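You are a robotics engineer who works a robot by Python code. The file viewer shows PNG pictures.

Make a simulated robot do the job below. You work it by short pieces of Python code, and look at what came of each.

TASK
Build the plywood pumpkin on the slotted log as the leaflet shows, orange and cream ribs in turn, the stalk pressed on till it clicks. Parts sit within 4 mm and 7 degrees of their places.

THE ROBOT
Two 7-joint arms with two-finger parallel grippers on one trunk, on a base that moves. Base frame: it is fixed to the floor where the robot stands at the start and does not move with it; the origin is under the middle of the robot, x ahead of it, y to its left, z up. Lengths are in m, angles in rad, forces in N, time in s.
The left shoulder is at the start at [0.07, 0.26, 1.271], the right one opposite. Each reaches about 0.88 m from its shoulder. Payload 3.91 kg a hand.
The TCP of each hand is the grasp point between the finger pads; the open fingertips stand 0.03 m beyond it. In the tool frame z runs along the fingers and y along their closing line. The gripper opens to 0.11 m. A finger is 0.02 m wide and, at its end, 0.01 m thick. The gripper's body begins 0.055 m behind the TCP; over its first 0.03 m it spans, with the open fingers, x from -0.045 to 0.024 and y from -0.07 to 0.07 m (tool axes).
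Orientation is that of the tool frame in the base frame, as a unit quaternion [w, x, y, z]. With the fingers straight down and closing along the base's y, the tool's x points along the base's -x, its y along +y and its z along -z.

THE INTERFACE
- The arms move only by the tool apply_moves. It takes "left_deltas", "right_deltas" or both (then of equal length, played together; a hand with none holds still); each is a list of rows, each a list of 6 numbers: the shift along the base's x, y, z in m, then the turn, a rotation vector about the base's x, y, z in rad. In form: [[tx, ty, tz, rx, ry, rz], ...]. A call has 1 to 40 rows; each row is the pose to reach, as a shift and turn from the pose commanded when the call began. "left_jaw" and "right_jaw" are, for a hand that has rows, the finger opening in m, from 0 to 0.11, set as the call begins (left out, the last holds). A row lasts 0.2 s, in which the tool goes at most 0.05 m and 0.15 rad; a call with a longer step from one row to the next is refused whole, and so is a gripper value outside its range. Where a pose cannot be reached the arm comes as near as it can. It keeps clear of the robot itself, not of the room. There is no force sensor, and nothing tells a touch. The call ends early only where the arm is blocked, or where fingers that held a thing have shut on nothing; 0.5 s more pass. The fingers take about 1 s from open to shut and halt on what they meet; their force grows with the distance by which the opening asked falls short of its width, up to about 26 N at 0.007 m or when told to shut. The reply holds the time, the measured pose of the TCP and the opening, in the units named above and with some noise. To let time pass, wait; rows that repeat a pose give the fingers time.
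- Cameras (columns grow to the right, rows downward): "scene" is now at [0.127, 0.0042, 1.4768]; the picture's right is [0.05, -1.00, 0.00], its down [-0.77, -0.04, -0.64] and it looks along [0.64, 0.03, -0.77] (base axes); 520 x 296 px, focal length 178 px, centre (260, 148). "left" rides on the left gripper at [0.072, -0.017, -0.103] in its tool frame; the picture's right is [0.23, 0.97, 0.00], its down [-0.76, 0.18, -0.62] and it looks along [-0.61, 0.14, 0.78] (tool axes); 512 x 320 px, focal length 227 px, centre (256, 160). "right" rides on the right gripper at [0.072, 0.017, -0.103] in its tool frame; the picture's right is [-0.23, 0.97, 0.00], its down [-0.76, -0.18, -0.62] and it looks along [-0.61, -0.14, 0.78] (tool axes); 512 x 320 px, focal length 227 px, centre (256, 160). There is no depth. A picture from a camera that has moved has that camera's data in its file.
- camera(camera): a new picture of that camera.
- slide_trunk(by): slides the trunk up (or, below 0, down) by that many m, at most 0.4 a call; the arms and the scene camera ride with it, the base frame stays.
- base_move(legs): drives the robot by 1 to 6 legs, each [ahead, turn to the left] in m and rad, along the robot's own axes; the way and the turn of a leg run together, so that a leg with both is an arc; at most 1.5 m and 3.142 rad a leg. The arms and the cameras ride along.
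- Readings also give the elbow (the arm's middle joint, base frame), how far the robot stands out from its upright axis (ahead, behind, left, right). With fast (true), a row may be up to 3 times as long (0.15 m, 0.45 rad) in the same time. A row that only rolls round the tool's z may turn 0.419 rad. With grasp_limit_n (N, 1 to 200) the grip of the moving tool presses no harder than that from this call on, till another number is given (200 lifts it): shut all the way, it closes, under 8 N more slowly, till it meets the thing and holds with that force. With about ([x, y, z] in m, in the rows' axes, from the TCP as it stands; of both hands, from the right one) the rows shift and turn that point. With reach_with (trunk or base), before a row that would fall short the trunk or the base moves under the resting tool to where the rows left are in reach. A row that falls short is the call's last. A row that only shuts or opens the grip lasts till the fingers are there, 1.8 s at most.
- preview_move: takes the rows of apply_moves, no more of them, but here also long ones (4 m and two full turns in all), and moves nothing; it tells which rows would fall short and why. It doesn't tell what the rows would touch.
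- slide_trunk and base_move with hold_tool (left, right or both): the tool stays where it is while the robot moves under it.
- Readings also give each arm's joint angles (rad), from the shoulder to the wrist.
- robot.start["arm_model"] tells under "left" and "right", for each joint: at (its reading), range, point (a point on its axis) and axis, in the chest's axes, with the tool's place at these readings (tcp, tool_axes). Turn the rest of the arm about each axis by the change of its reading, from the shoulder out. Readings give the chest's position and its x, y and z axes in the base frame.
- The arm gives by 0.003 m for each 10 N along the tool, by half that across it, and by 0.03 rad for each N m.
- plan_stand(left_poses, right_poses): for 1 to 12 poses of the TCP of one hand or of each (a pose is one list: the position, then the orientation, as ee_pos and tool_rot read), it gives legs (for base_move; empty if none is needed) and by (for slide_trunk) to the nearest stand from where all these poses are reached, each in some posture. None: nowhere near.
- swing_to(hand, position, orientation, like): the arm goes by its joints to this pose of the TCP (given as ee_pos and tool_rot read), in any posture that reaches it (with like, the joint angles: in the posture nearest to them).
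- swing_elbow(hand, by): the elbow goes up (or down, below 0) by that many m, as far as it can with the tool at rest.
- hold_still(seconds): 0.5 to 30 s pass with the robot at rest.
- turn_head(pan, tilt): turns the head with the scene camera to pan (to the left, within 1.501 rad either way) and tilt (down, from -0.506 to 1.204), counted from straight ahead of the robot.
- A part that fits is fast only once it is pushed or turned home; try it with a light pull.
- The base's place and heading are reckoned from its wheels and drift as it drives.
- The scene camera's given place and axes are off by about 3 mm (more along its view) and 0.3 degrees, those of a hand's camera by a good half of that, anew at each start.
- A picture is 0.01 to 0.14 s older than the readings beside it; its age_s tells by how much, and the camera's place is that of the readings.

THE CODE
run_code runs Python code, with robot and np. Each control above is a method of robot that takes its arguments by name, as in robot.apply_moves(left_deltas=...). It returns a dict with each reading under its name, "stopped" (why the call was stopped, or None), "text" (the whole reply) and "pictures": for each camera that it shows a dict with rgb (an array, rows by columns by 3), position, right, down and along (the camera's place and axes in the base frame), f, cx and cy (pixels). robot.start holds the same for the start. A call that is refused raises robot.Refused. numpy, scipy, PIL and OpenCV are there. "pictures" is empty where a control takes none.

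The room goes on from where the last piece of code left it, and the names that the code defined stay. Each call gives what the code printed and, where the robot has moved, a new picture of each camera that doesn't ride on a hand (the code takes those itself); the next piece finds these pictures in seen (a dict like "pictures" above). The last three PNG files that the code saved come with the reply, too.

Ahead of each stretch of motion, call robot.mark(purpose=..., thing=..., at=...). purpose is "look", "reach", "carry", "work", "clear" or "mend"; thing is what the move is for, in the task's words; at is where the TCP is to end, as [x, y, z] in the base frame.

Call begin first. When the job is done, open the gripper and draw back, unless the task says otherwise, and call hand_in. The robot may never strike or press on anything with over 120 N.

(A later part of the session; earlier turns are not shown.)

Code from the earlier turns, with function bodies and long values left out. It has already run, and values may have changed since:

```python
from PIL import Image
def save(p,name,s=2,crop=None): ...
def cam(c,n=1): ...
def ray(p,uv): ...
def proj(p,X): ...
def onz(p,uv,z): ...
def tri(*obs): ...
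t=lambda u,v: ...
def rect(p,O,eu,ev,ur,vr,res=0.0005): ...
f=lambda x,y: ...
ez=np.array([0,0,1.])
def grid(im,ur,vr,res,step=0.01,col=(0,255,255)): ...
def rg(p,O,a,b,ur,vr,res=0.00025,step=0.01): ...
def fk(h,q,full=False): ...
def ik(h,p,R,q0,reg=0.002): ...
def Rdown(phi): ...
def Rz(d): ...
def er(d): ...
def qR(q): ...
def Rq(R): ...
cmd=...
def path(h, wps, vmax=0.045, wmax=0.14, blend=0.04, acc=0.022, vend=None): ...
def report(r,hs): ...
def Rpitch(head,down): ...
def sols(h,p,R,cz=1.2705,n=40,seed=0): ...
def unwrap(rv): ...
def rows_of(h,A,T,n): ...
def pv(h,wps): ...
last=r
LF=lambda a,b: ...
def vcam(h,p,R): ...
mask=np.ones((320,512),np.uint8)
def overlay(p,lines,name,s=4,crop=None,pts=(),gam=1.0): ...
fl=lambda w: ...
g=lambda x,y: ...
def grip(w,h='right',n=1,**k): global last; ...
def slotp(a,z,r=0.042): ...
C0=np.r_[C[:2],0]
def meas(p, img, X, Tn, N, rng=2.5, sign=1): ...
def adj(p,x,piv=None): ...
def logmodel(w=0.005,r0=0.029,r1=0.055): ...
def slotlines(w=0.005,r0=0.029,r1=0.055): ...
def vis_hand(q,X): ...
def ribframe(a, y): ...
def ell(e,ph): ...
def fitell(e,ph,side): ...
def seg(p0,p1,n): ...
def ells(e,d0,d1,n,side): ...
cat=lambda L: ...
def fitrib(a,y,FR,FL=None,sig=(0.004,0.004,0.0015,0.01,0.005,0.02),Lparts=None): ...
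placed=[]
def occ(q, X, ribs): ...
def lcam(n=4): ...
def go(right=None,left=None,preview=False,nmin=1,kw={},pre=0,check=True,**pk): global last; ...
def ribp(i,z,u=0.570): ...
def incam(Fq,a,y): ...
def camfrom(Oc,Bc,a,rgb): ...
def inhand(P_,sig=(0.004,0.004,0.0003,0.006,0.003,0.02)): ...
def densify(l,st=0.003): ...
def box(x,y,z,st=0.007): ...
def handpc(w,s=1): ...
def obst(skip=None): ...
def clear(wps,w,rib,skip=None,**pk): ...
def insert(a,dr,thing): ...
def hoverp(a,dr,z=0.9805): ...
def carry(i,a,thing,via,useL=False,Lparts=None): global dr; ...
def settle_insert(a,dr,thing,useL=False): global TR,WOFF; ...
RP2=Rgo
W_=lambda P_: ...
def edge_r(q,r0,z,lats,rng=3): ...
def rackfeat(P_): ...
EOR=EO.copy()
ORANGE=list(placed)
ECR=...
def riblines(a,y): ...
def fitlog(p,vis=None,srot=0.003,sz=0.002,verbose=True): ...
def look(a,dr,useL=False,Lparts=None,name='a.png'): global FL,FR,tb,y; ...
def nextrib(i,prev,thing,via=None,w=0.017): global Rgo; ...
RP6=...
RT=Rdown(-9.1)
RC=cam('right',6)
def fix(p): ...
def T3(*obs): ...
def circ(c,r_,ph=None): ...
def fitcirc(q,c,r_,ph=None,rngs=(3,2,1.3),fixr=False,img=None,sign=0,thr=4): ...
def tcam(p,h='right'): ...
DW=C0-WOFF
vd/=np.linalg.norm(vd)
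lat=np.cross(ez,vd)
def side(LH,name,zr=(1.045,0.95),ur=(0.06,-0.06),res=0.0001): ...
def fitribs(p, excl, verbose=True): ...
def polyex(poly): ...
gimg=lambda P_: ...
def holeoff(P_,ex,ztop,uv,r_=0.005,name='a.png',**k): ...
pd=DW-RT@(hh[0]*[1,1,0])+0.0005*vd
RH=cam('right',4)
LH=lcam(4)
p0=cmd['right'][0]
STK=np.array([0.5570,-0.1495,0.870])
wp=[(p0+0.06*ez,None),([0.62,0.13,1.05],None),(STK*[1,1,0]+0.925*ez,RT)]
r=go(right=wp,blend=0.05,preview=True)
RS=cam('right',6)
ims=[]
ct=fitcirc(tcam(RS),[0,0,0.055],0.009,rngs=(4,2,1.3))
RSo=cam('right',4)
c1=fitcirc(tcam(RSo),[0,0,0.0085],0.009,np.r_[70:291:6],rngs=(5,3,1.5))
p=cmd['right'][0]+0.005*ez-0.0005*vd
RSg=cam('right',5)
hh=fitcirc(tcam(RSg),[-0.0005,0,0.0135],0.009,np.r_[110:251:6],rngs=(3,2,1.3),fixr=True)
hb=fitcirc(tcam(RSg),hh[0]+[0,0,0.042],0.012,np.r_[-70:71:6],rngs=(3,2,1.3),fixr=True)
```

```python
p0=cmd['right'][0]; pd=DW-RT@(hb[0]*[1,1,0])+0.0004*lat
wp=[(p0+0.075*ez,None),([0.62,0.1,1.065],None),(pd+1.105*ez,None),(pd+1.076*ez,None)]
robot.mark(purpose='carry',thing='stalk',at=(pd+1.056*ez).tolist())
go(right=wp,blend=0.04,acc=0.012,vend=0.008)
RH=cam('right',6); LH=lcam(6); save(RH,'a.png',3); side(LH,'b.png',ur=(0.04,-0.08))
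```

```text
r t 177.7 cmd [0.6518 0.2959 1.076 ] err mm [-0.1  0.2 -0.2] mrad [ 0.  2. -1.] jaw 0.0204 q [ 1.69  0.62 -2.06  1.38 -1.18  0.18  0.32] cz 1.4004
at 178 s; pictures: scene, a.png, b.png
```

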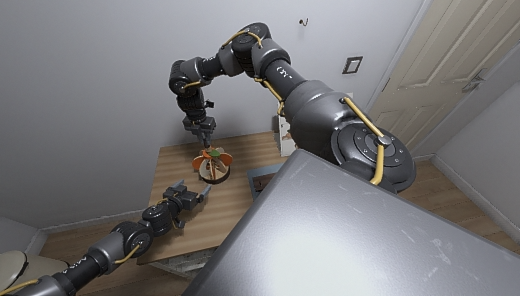

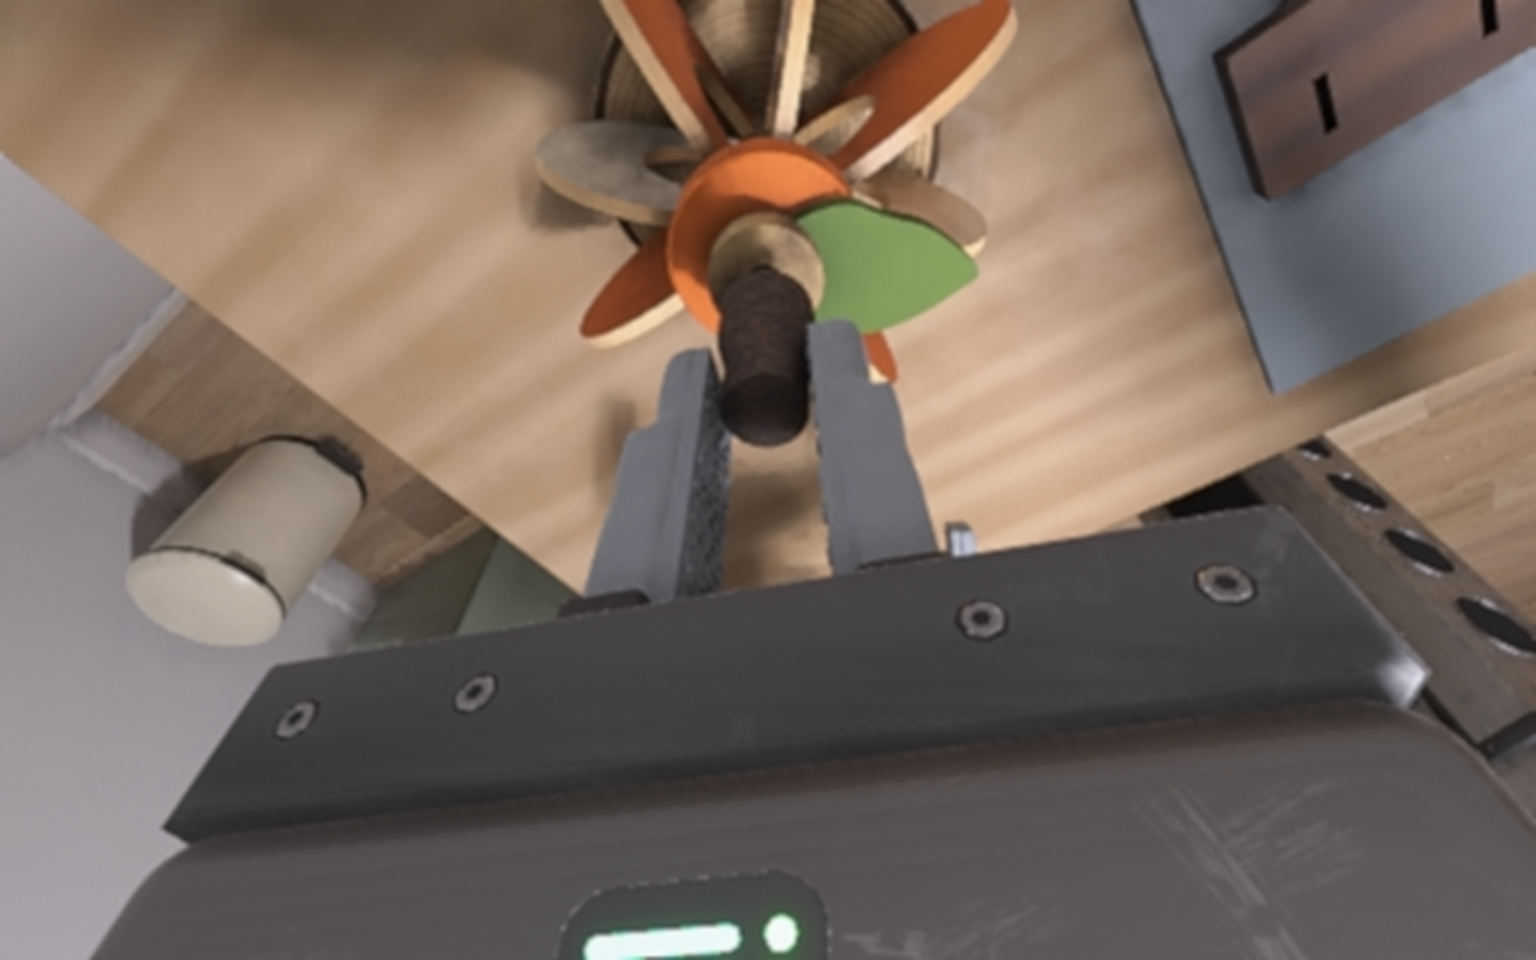

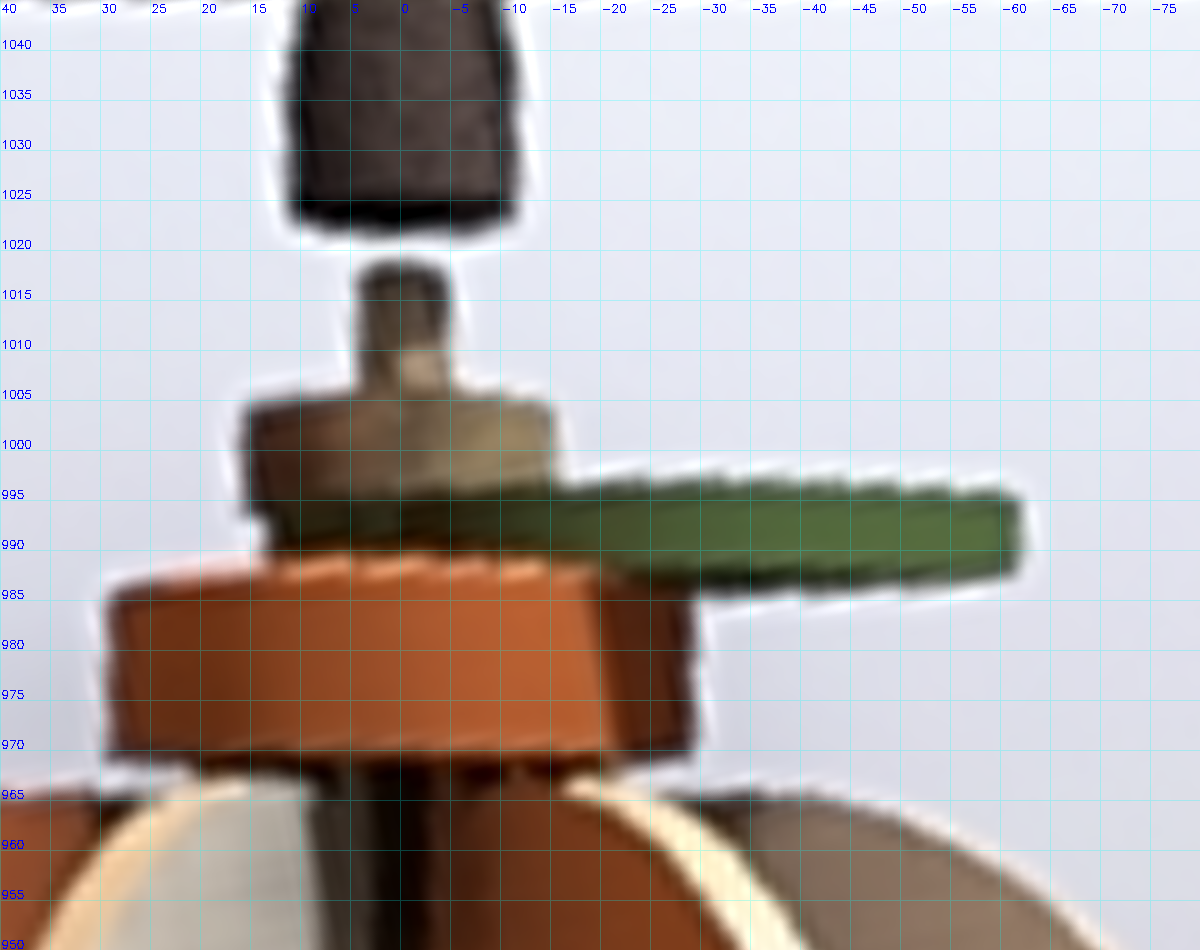

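```python
EXS=polyex([(560,610),(660,345),(660,230),(700,150),(770,128),(845,160),(900,195),(990,255),(985,290),(900,340),(950,560),(1536,960),(0,960)])
def stalkoff(P_,zb,name='a.png'):
    q=fitribs(P_,EXS)
    b=fitcirc(q,C0+zb*ez,0.012,np.r_[-85:-35:4,10:60:4],rngs=(3,2,1.3),fixr=True); tp=fitcirc(q,C0+(zb+0.044)*ez,0.009,np.r_[110:221:6],rngs=(3,2,1.3),fixr=True)
    rr=fitcirc(q,C0+1.003*ez,0.016,np.r_[-110:91:6],rngs=(3,2,1.3))
    for nm,c in [('bottom',b),('top',tp),('ring',rr)]: print(nm,'along %.2f left %.2f r %.2f res %.2f'%((c[0]-C0)@vd*1000,(c[0]-C0)@lat*1000,c[1]*1000,c[2]))
    overlay(q,[circ(b[0],b[1])[0],circ(tp[0],tp[1])[0],circ(rr[0],rr[1])[0],circ(C0+1.003*ez,0.005)[0]],name,10,(210,55,300,160),gam=0.6); return b[0]-C0
d=stalkoff(RH,1.0234)
print(fitcirc(tcam(RH),hb[0],0.012,np.r_[-70:-20:5,25:71:5],fixr=True),fitcirc(tcam(RH),hh[0],0.009,np.r_[130:231:6],fixr=True))
```

```text
ribfit n 122 med px 0.18 [ 0.38 -1.24  0.04  1.26 -0.28  5.1   0.24]
bottom along -0.39 left 0.36 r 12.00 res 0.07
top along 0.26 left 0.22 r 9.00 res 0.06
ring along -0.10 left 0.54 r 15.98 res 0.14
(array([ 0.0014, -0.0003,  0.0555]), np.float64(0.012000040971781548), np.float64(0.07)) (array([ 0.0004, -0.0006,  0.0135]), np.float64(0.008998844478087461), np.float64(0.05))
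at 178 s; pictures: a.png
```

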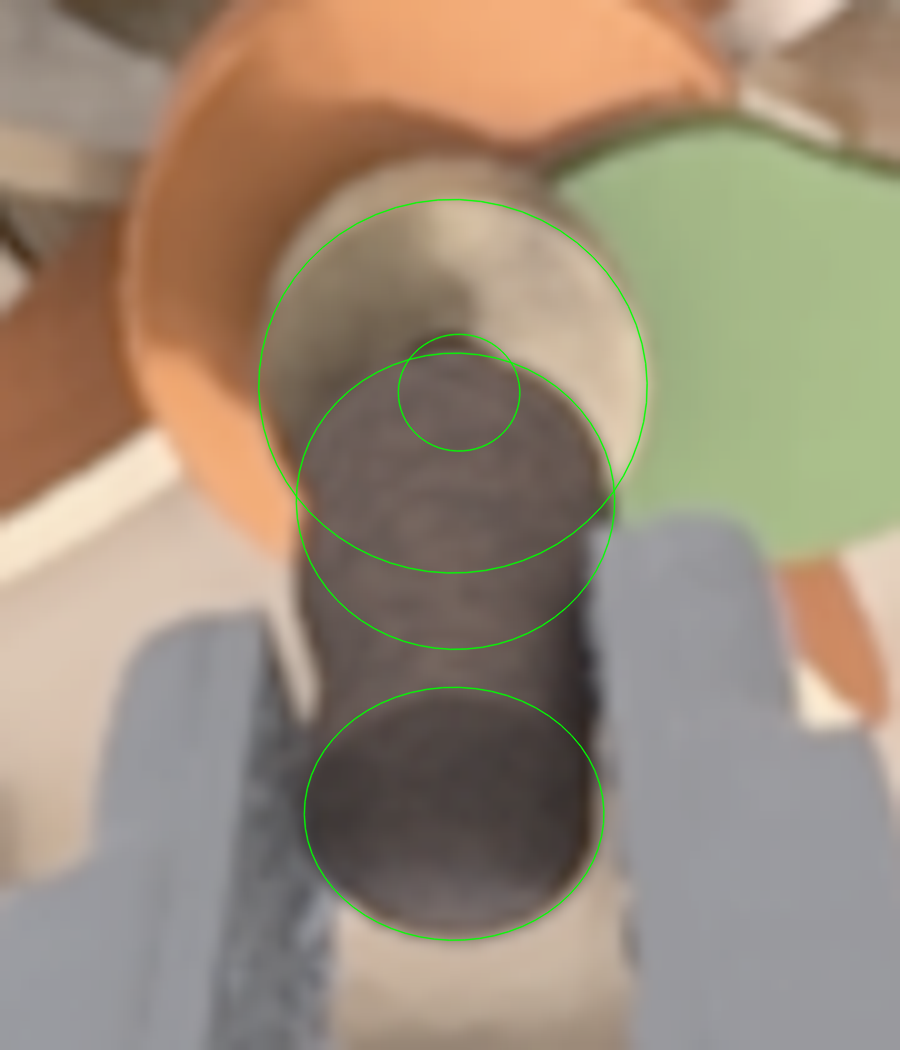

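```python
robot.mark(purpose='work',thing='stalk pressed onto the dowel',at=(pd+1.052*ez).tolist())
p1=cmd['right'][0]+0.0004*vd-0.0003*lat
go(right=[(p1-0.004*ez,None),(p1-0.010*ez,None)],acc=0.003,blend=0.002)
def stchk():
    global RH,LH
    RH=cam('right',5); LH=lcam(5)
    print('top in hand',fitcirc(tcam(RH),hh[0],0.009,np.r_[130:231:6],rngs=(5,3,1.5),fixr=True), 'z',last['right_ee_pos'][2])
    Image.fromarray(np.hstack([rg(LH,C0,lat,ez,(0.04,-0.07),(1.045,0.955),0.0001,0.005)[:900],overlay(RH,[],None,6,(195,30,335,180),gam=0.7)])).save('b.png')
stchk()
```

```text
r t 178.9 cmd [0.6522 0.2955 1.066 ] err mm [-0.1 -0.7  0.8] mrad [ 2.  4. -3.] jaw 0.0204 q [ 1.67  0.62 -2.06  1.37 -1.16  0.17  0.31] cz 1.4004
top in hand (array([ 0.0005, -0.0006,  0.0135]), np.float64(0.00899878687838257), np.float64(0.04)) z 1.0668
at 179 s; pictures: scene, b.png
```

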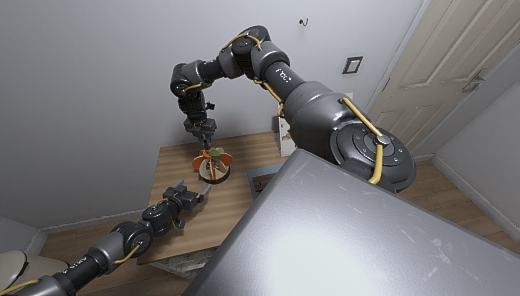

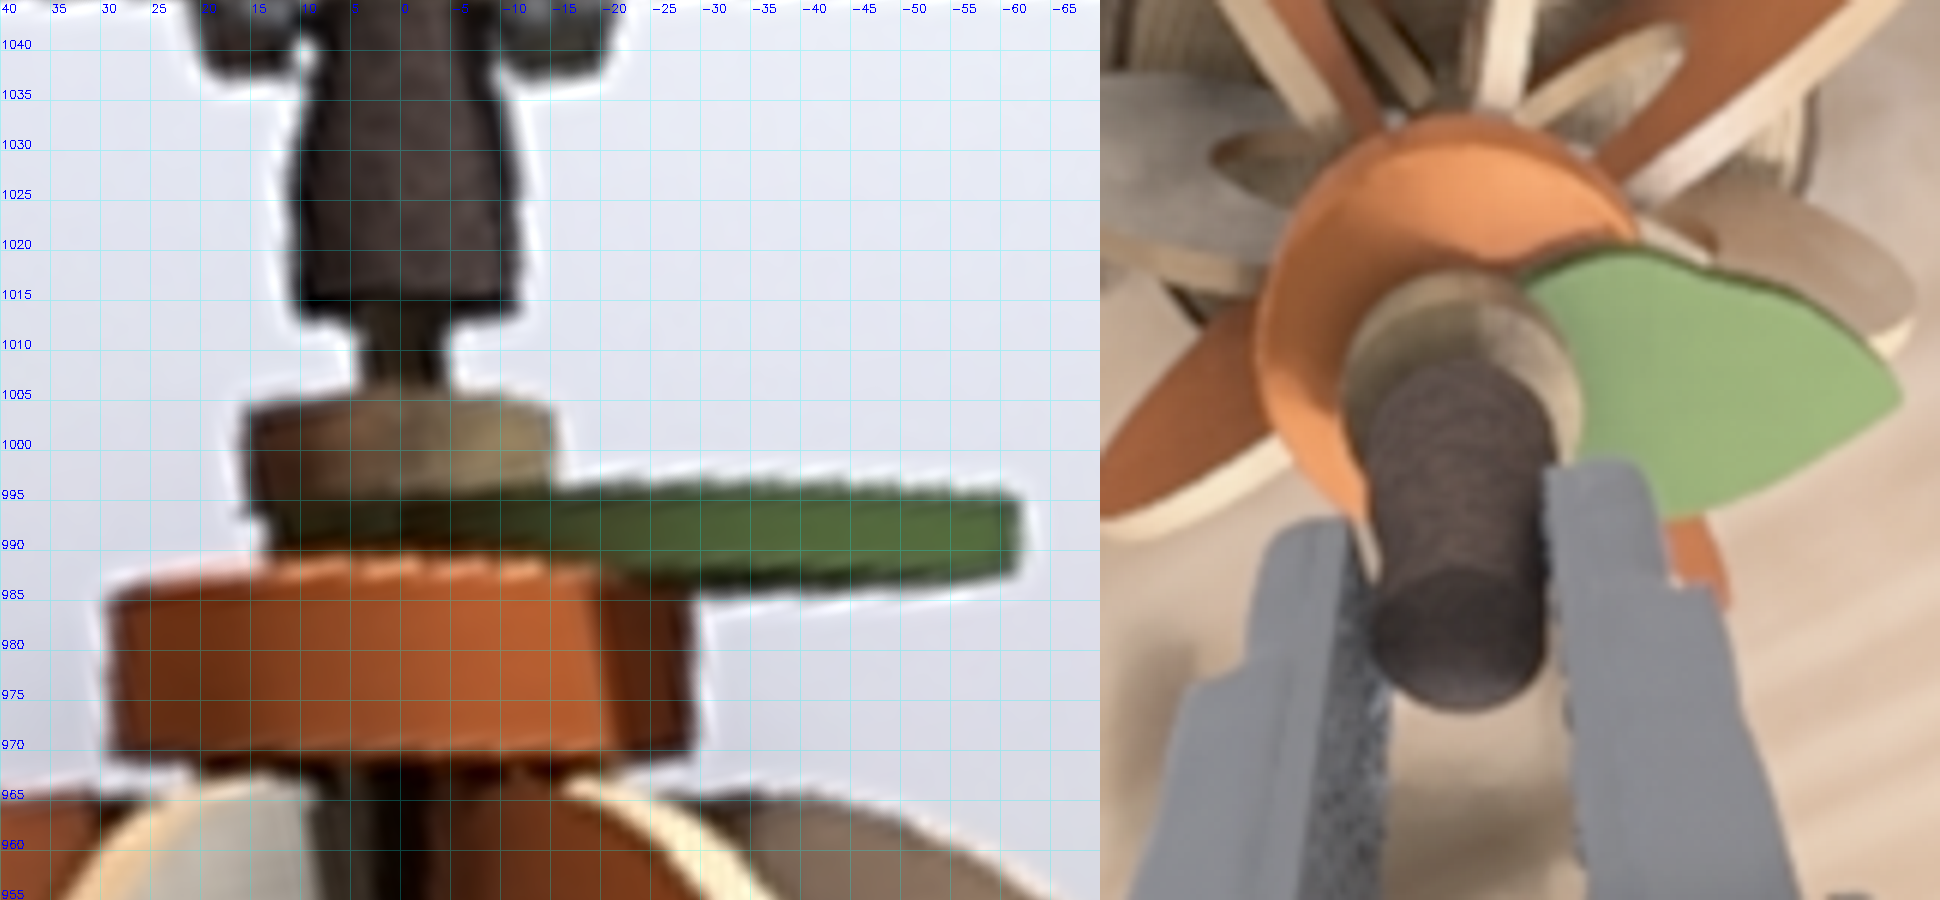

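```python
p1=cmd['right'][0]+0.0002*lat; p1[2]=1.0482
go(right=[(p1,None)],acc=0.004,vend=0.002)
stchk()
```

```text
r t 180.1 cmd [0.6522 0.2957 1.0482] err mm [-0.9  0.2  8.9] mrad [ 2. -0. -1.] jaw 0.0204 q [ 1.65  0.61 -2.06  1.34 -1.15  0.16  0.3 ] cz 1.4019
top in hand (array([ 0.0004, -0.0005,  0.0135]), np.float64(0.008998230856805213), np.float64(0.07)) z 1.0571
at 180 s; pictures: scene, b.png
```

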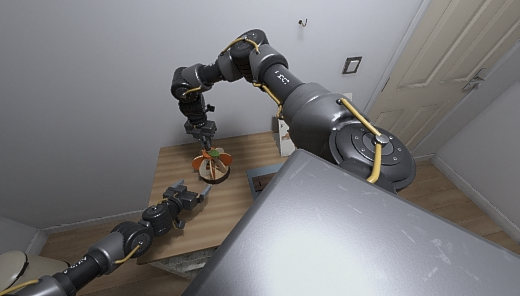

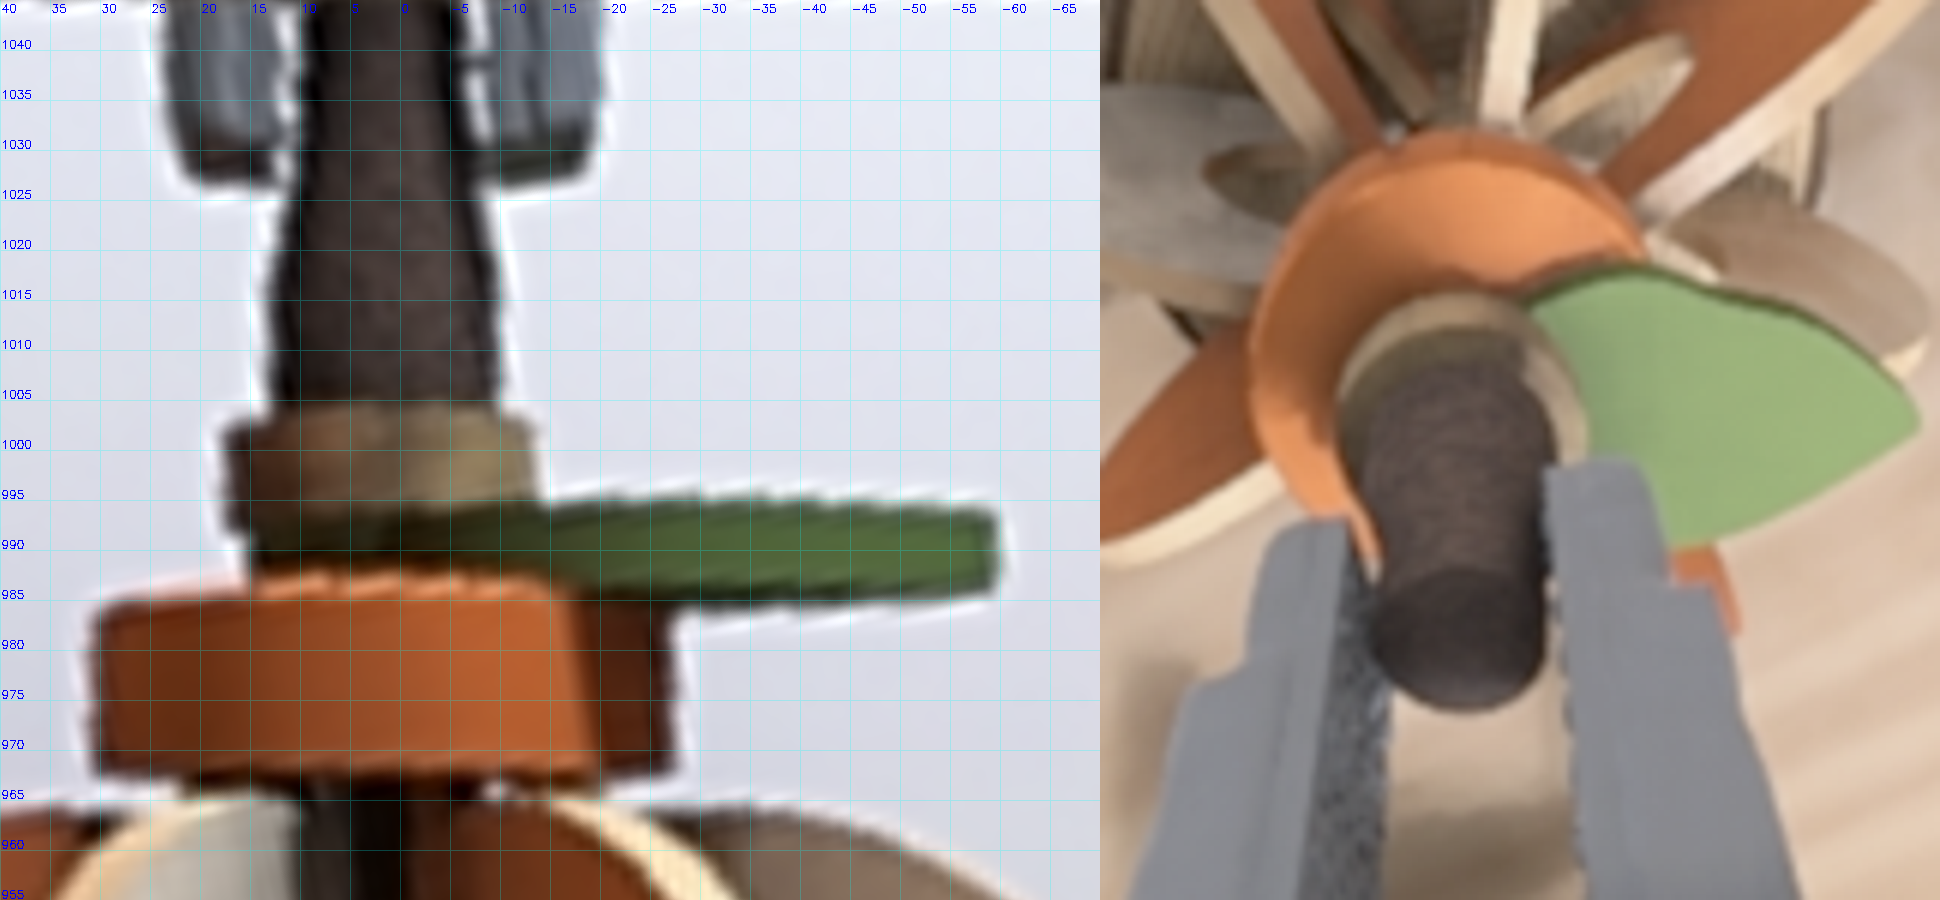

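```python
RHp,LHp=RH,LH
def ringinhand(P_): 
    c=fitcirc(tcam(P_),[0.0015,0,0.056],0.016,np.r_[-80:81:5],rngs=(4,2,1.3)); return c
print('pressed',ringinhand(RHp))
p1=cmd['right'][0].copy(); p1[2]=1.0598
robot.mark(purpose='work',thing='light pull on the stalk',at=p1.tolist())
go(right=[(p1,None)],acc=0.004,vend=0.002)
stchk(); print('pulled',ringinhand(RH))
Image.fromarray(np.hstack([overlay(P_,[],None,5,(165,0,345,195)) for P_ in (LHp,LH)])).save('a.png')
```

```text
pressed (array([ 0.0019, -0.0005,  0.056 ]), np.float64(0.01579751735571973), np.float64(0.08))
r t 181.3 cmd [0.6522 0.2957 1.0598] err mm [-1.1 -0.4 -1.7] mrad [-4.  0. -3.] jaw 0.0204 q [ 1.66  0.62 -2.06  1.36 -1.15  0.16  0.31] cz 1.4
top in hand (array([ 0.0004, -0.0005,  0.0135]), np.float64(0.008998419755578628), np.float64(0.06)) z 1.0581
pulled (array([ 0.0019, -0.0005,  0.056 ]), np.float64(0.015805589292329742), np.float64(0.07))
at 181 s; pictures: scene, b.png, a.png
```

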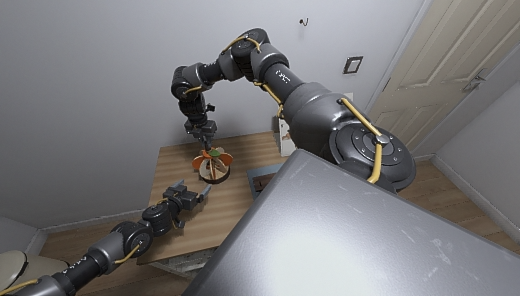

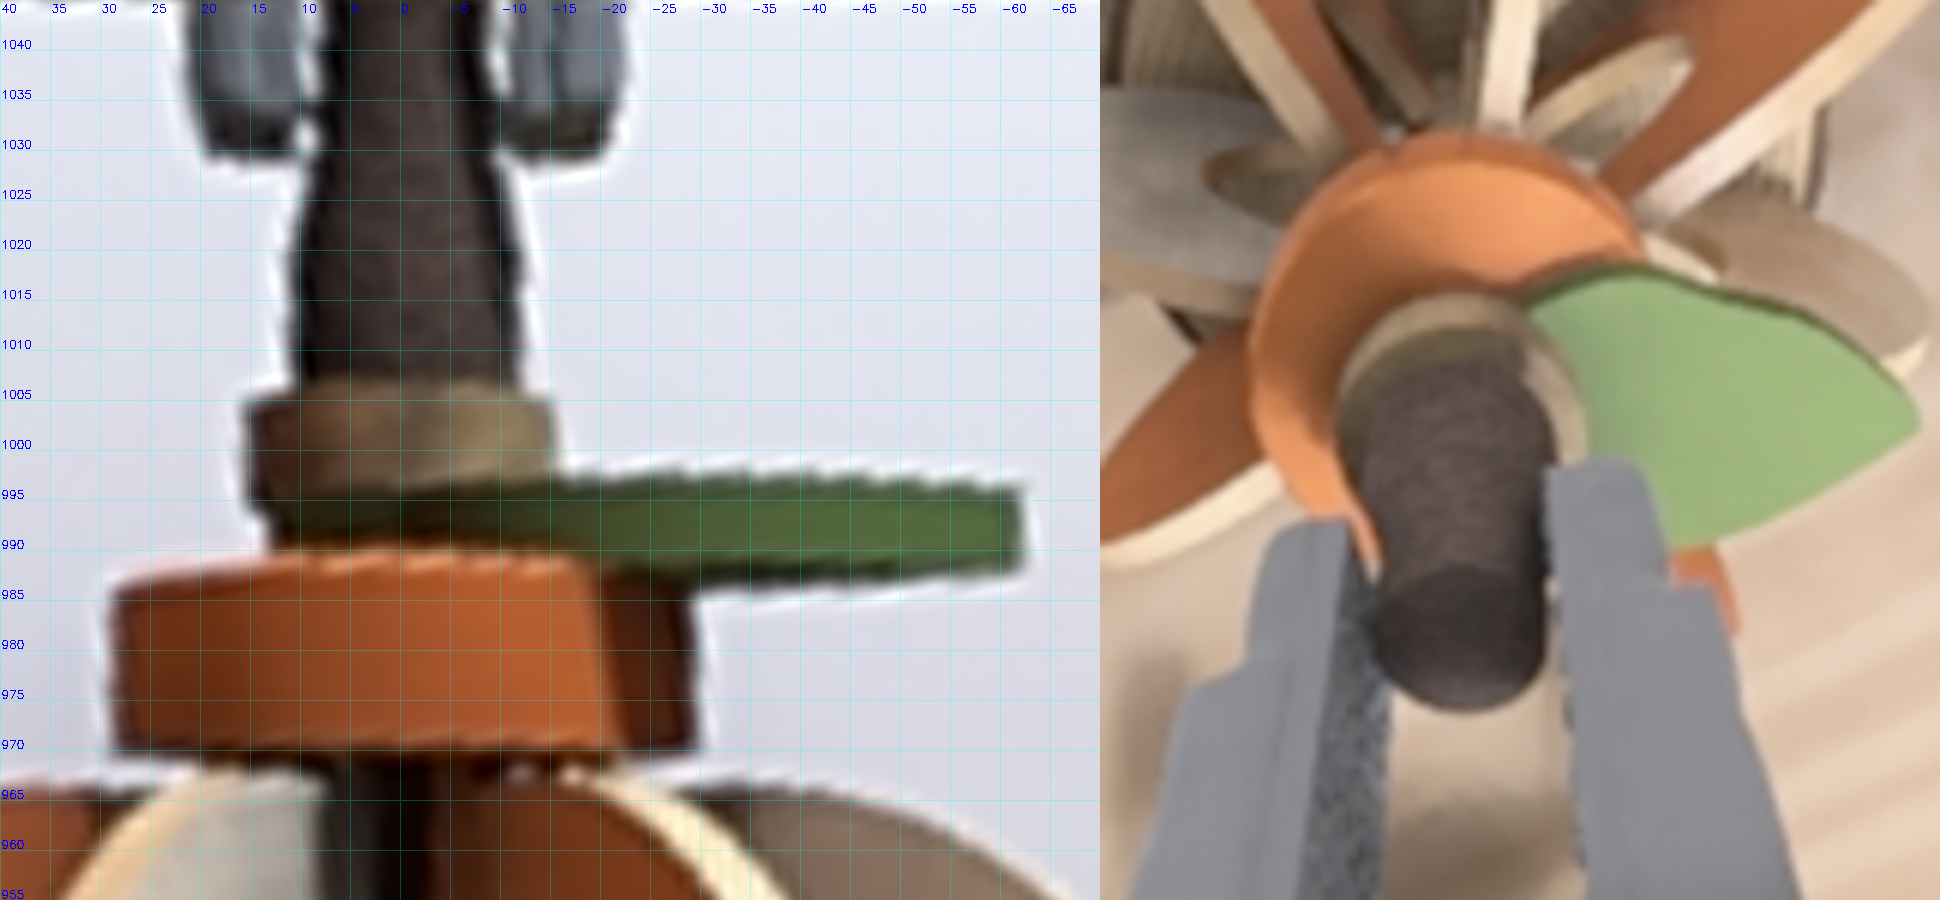

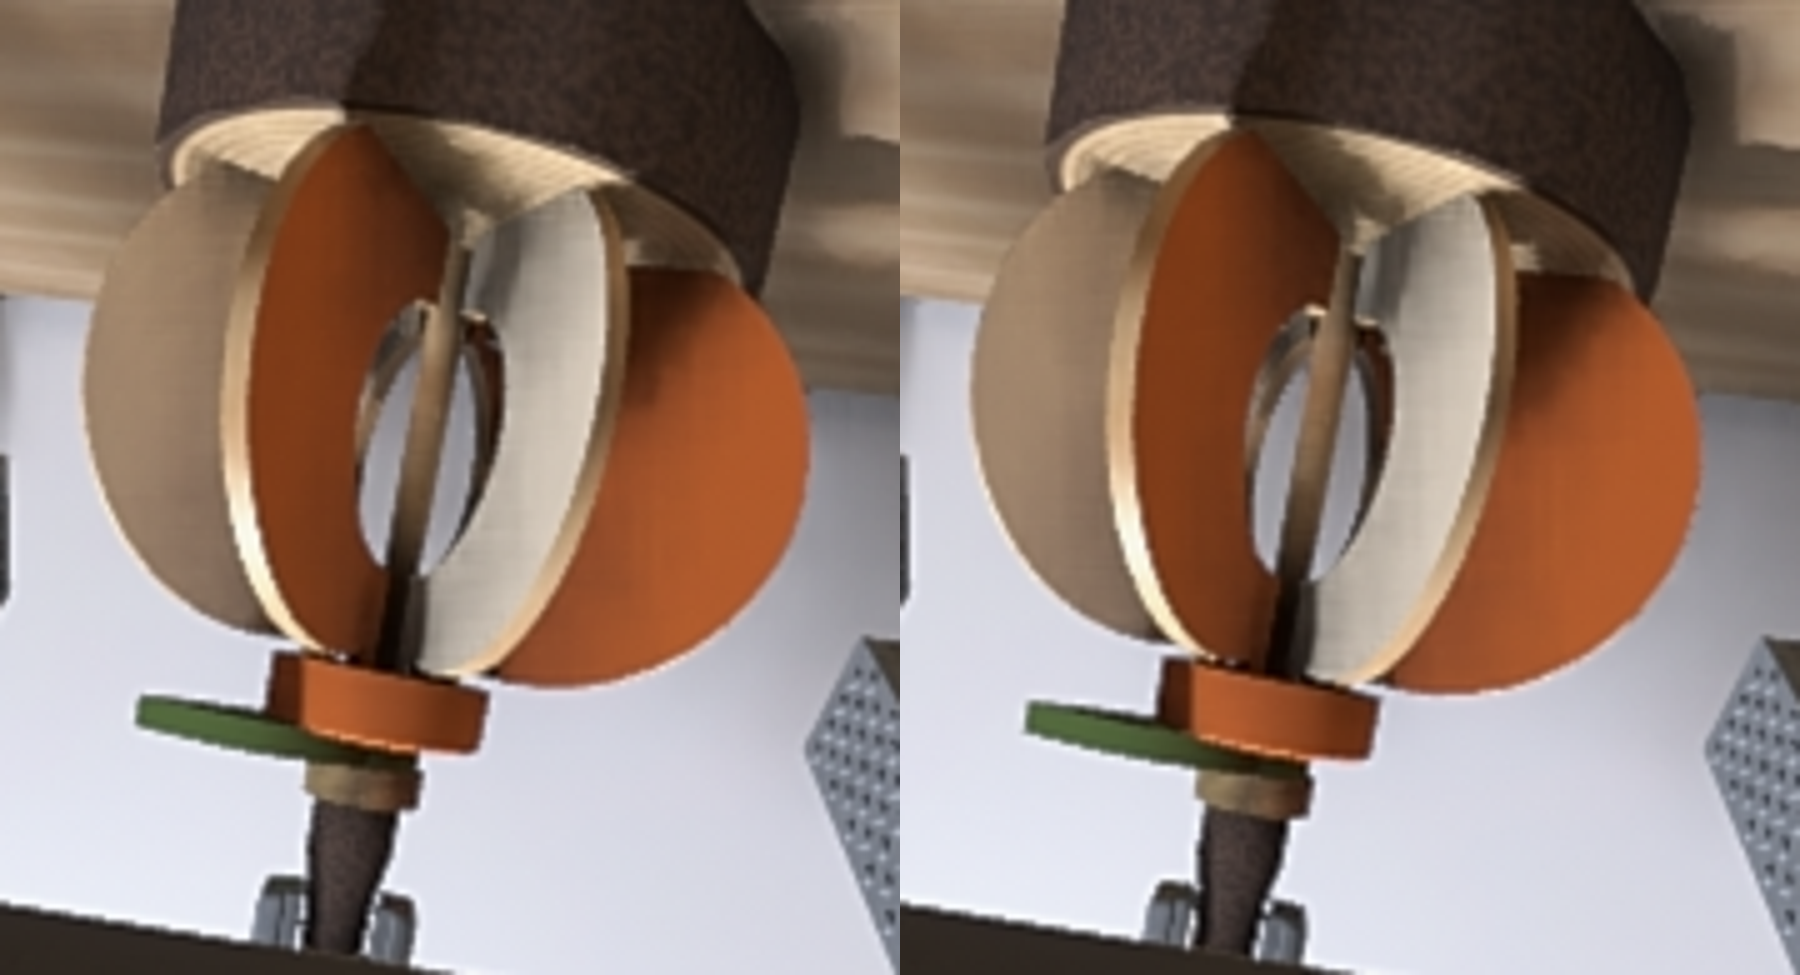

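```python
p1=cmd['right'][0].copy(); p1[2]=1.0565; pe=np.array([0.66,0.13,1.14])
robot.mark(purpose='clear',thing='finished pumpkin',at=pe.tolist())
go(right=[(p1,None)],kw=dict(right_jaw=0.07),nmin=2)
assert last['right_gripper_width']>0.04
pl=cmd['left'][0]-0.09*vd+0.06*ez
go(right=[(p1+0.07*ez,None),(pe,Rdown(-55))],left=[(pl,Rpitch(-12,36))],kw=dict(right_jaw=0.11))
RF=cam('right',6); LFn=cam('left',6)
Image.fromarray(overlay(LFn,[],None,7,(170,10,340,170))[::-1,::-1]).save('a.png'); save(RF,'b.png',3)
q=fitribs(RF,lambda uv:(np.linalg.norm(uv-proj(fix(RF),C0+0.98*ez),axis=1)<28)|(mask[np.clip(uv[:,1],0,319).astype(int),np.clip(uv[:,0],0,511).astype(int)]==0))
u,v=proj(q,C0+0.95*ez).astype(int); ls=[]
for b in placed:
    O,B=ribframe(b,np.zeros(6)); ls.append(O+ells(EOR if b in ORANGE else ECR,10,95,20,0)[0]@B.T)
ls+=[circ(C0+0.985*ez,0.029)[0],circ(C0+1.003*ez,0.016)[0],circ(C0+1.048*ez,0.009)[0],[C0+0.993*ez+0.02*er(-111.6),C0+0.993*ez+0.061*er(-111.6)]]
overlay(q,ls,'c.png',7,(u-85,max(0,v-80),u+85,v+80));
```

```text
r t 182.2 cmd [0.6522 0.2957 1.0565] err mm [-0.4 -0.4  0.8] mrad [-2.  2. -3.] jaw 0.0699 q [ 1.65  0.62 -2.06  1.35 -1.15  0.16  0.3 ] cz 1.4017
r t 184.5 cmd [0.66 0.13 1.14] err mm [ 1.6 -1.2  0.7] mrad [ 4.  3. -0.] jaw 0.1097 q [ 1.97  1.07 -2.15  1.89 -1.3   0.12  1.13] cz 1.4016
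l t 184.5 cmd [0.3923 0.3451 1.0259] err mm [ 1.1 -0.9  1.8] mrad [-3. -1. -1.] jaw 0.11 q [ 1.28  0.19 -2.01  1.73 -0.09 -0.48  1.47] cz 1.4016
ribfit n 132 med px 0.13 [-1.04  0.9   0.13  0.07  0.4   3.12  0.22]
at 185 s; pictures: scene, a.png, b.png, c.png
```

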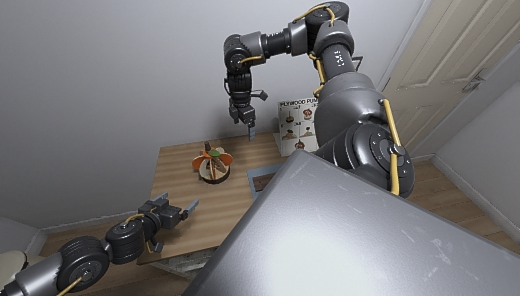

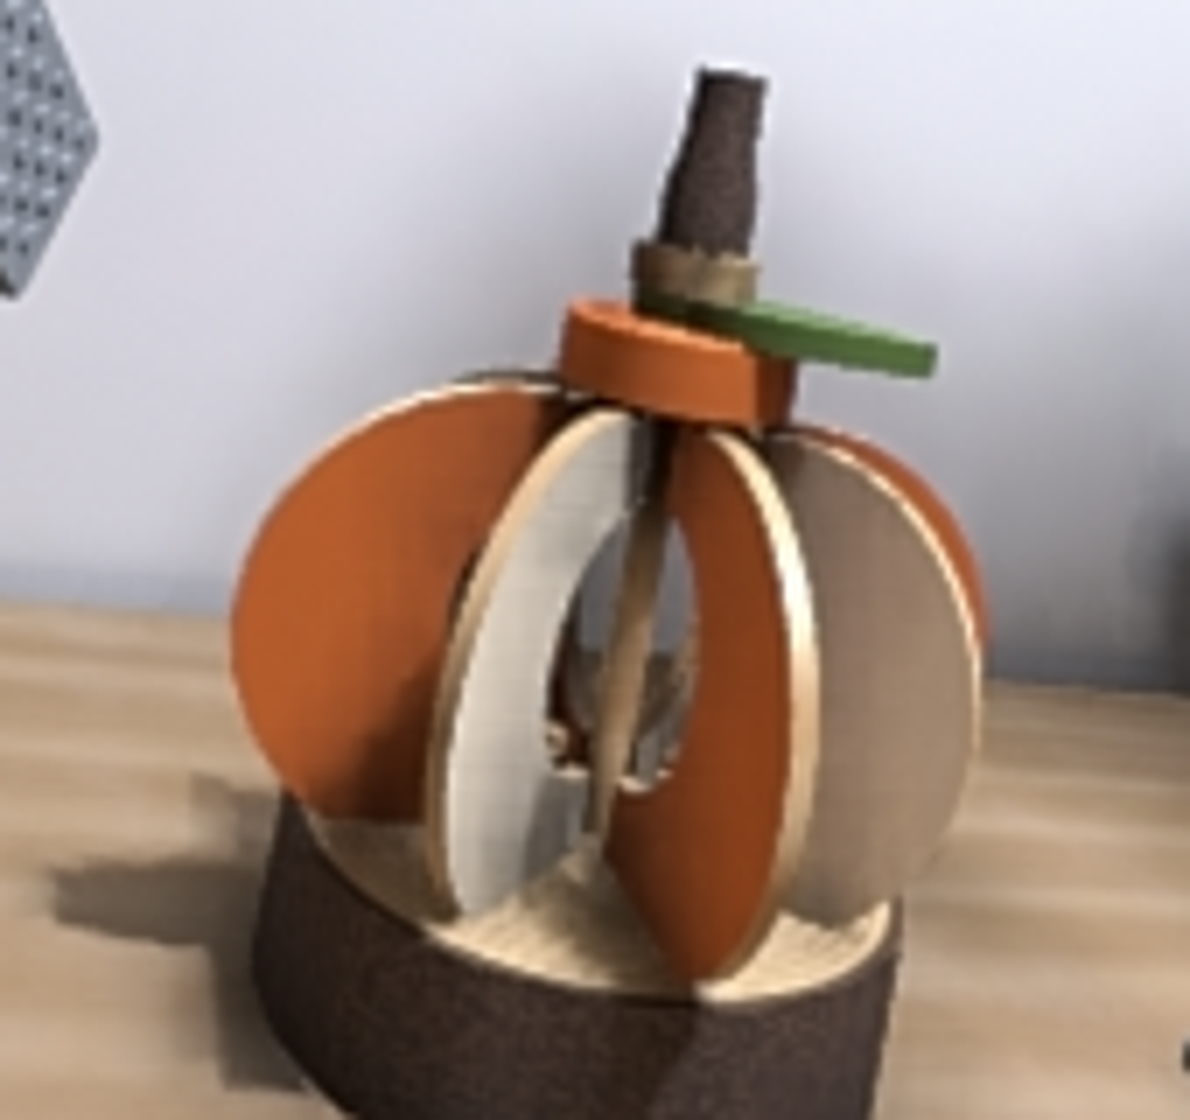

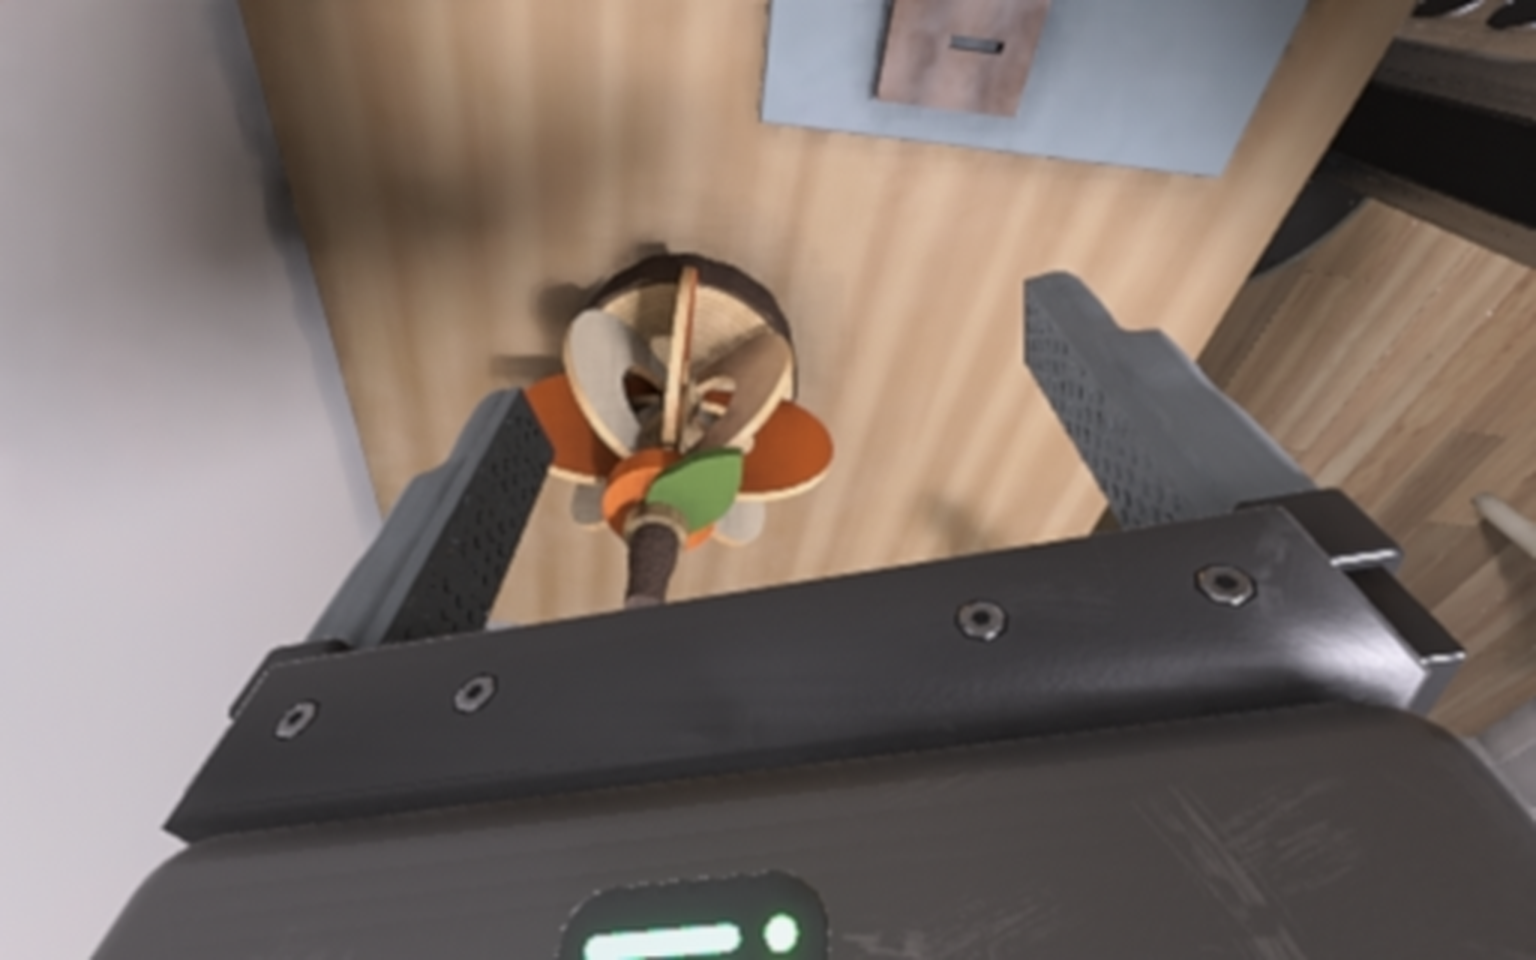

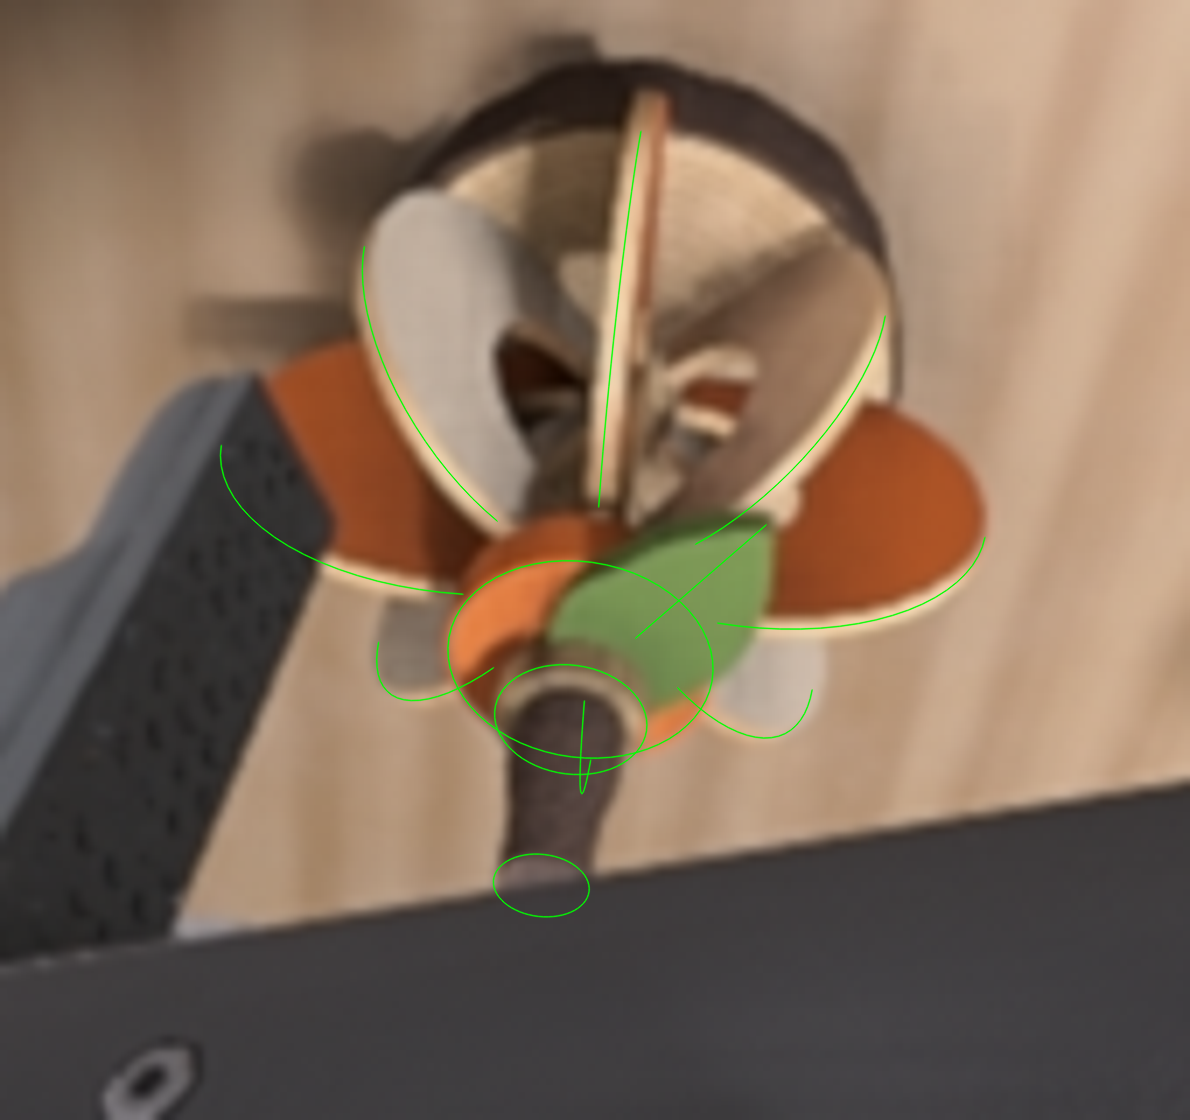

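Request:
hand_in()

```text
Handed in.
```

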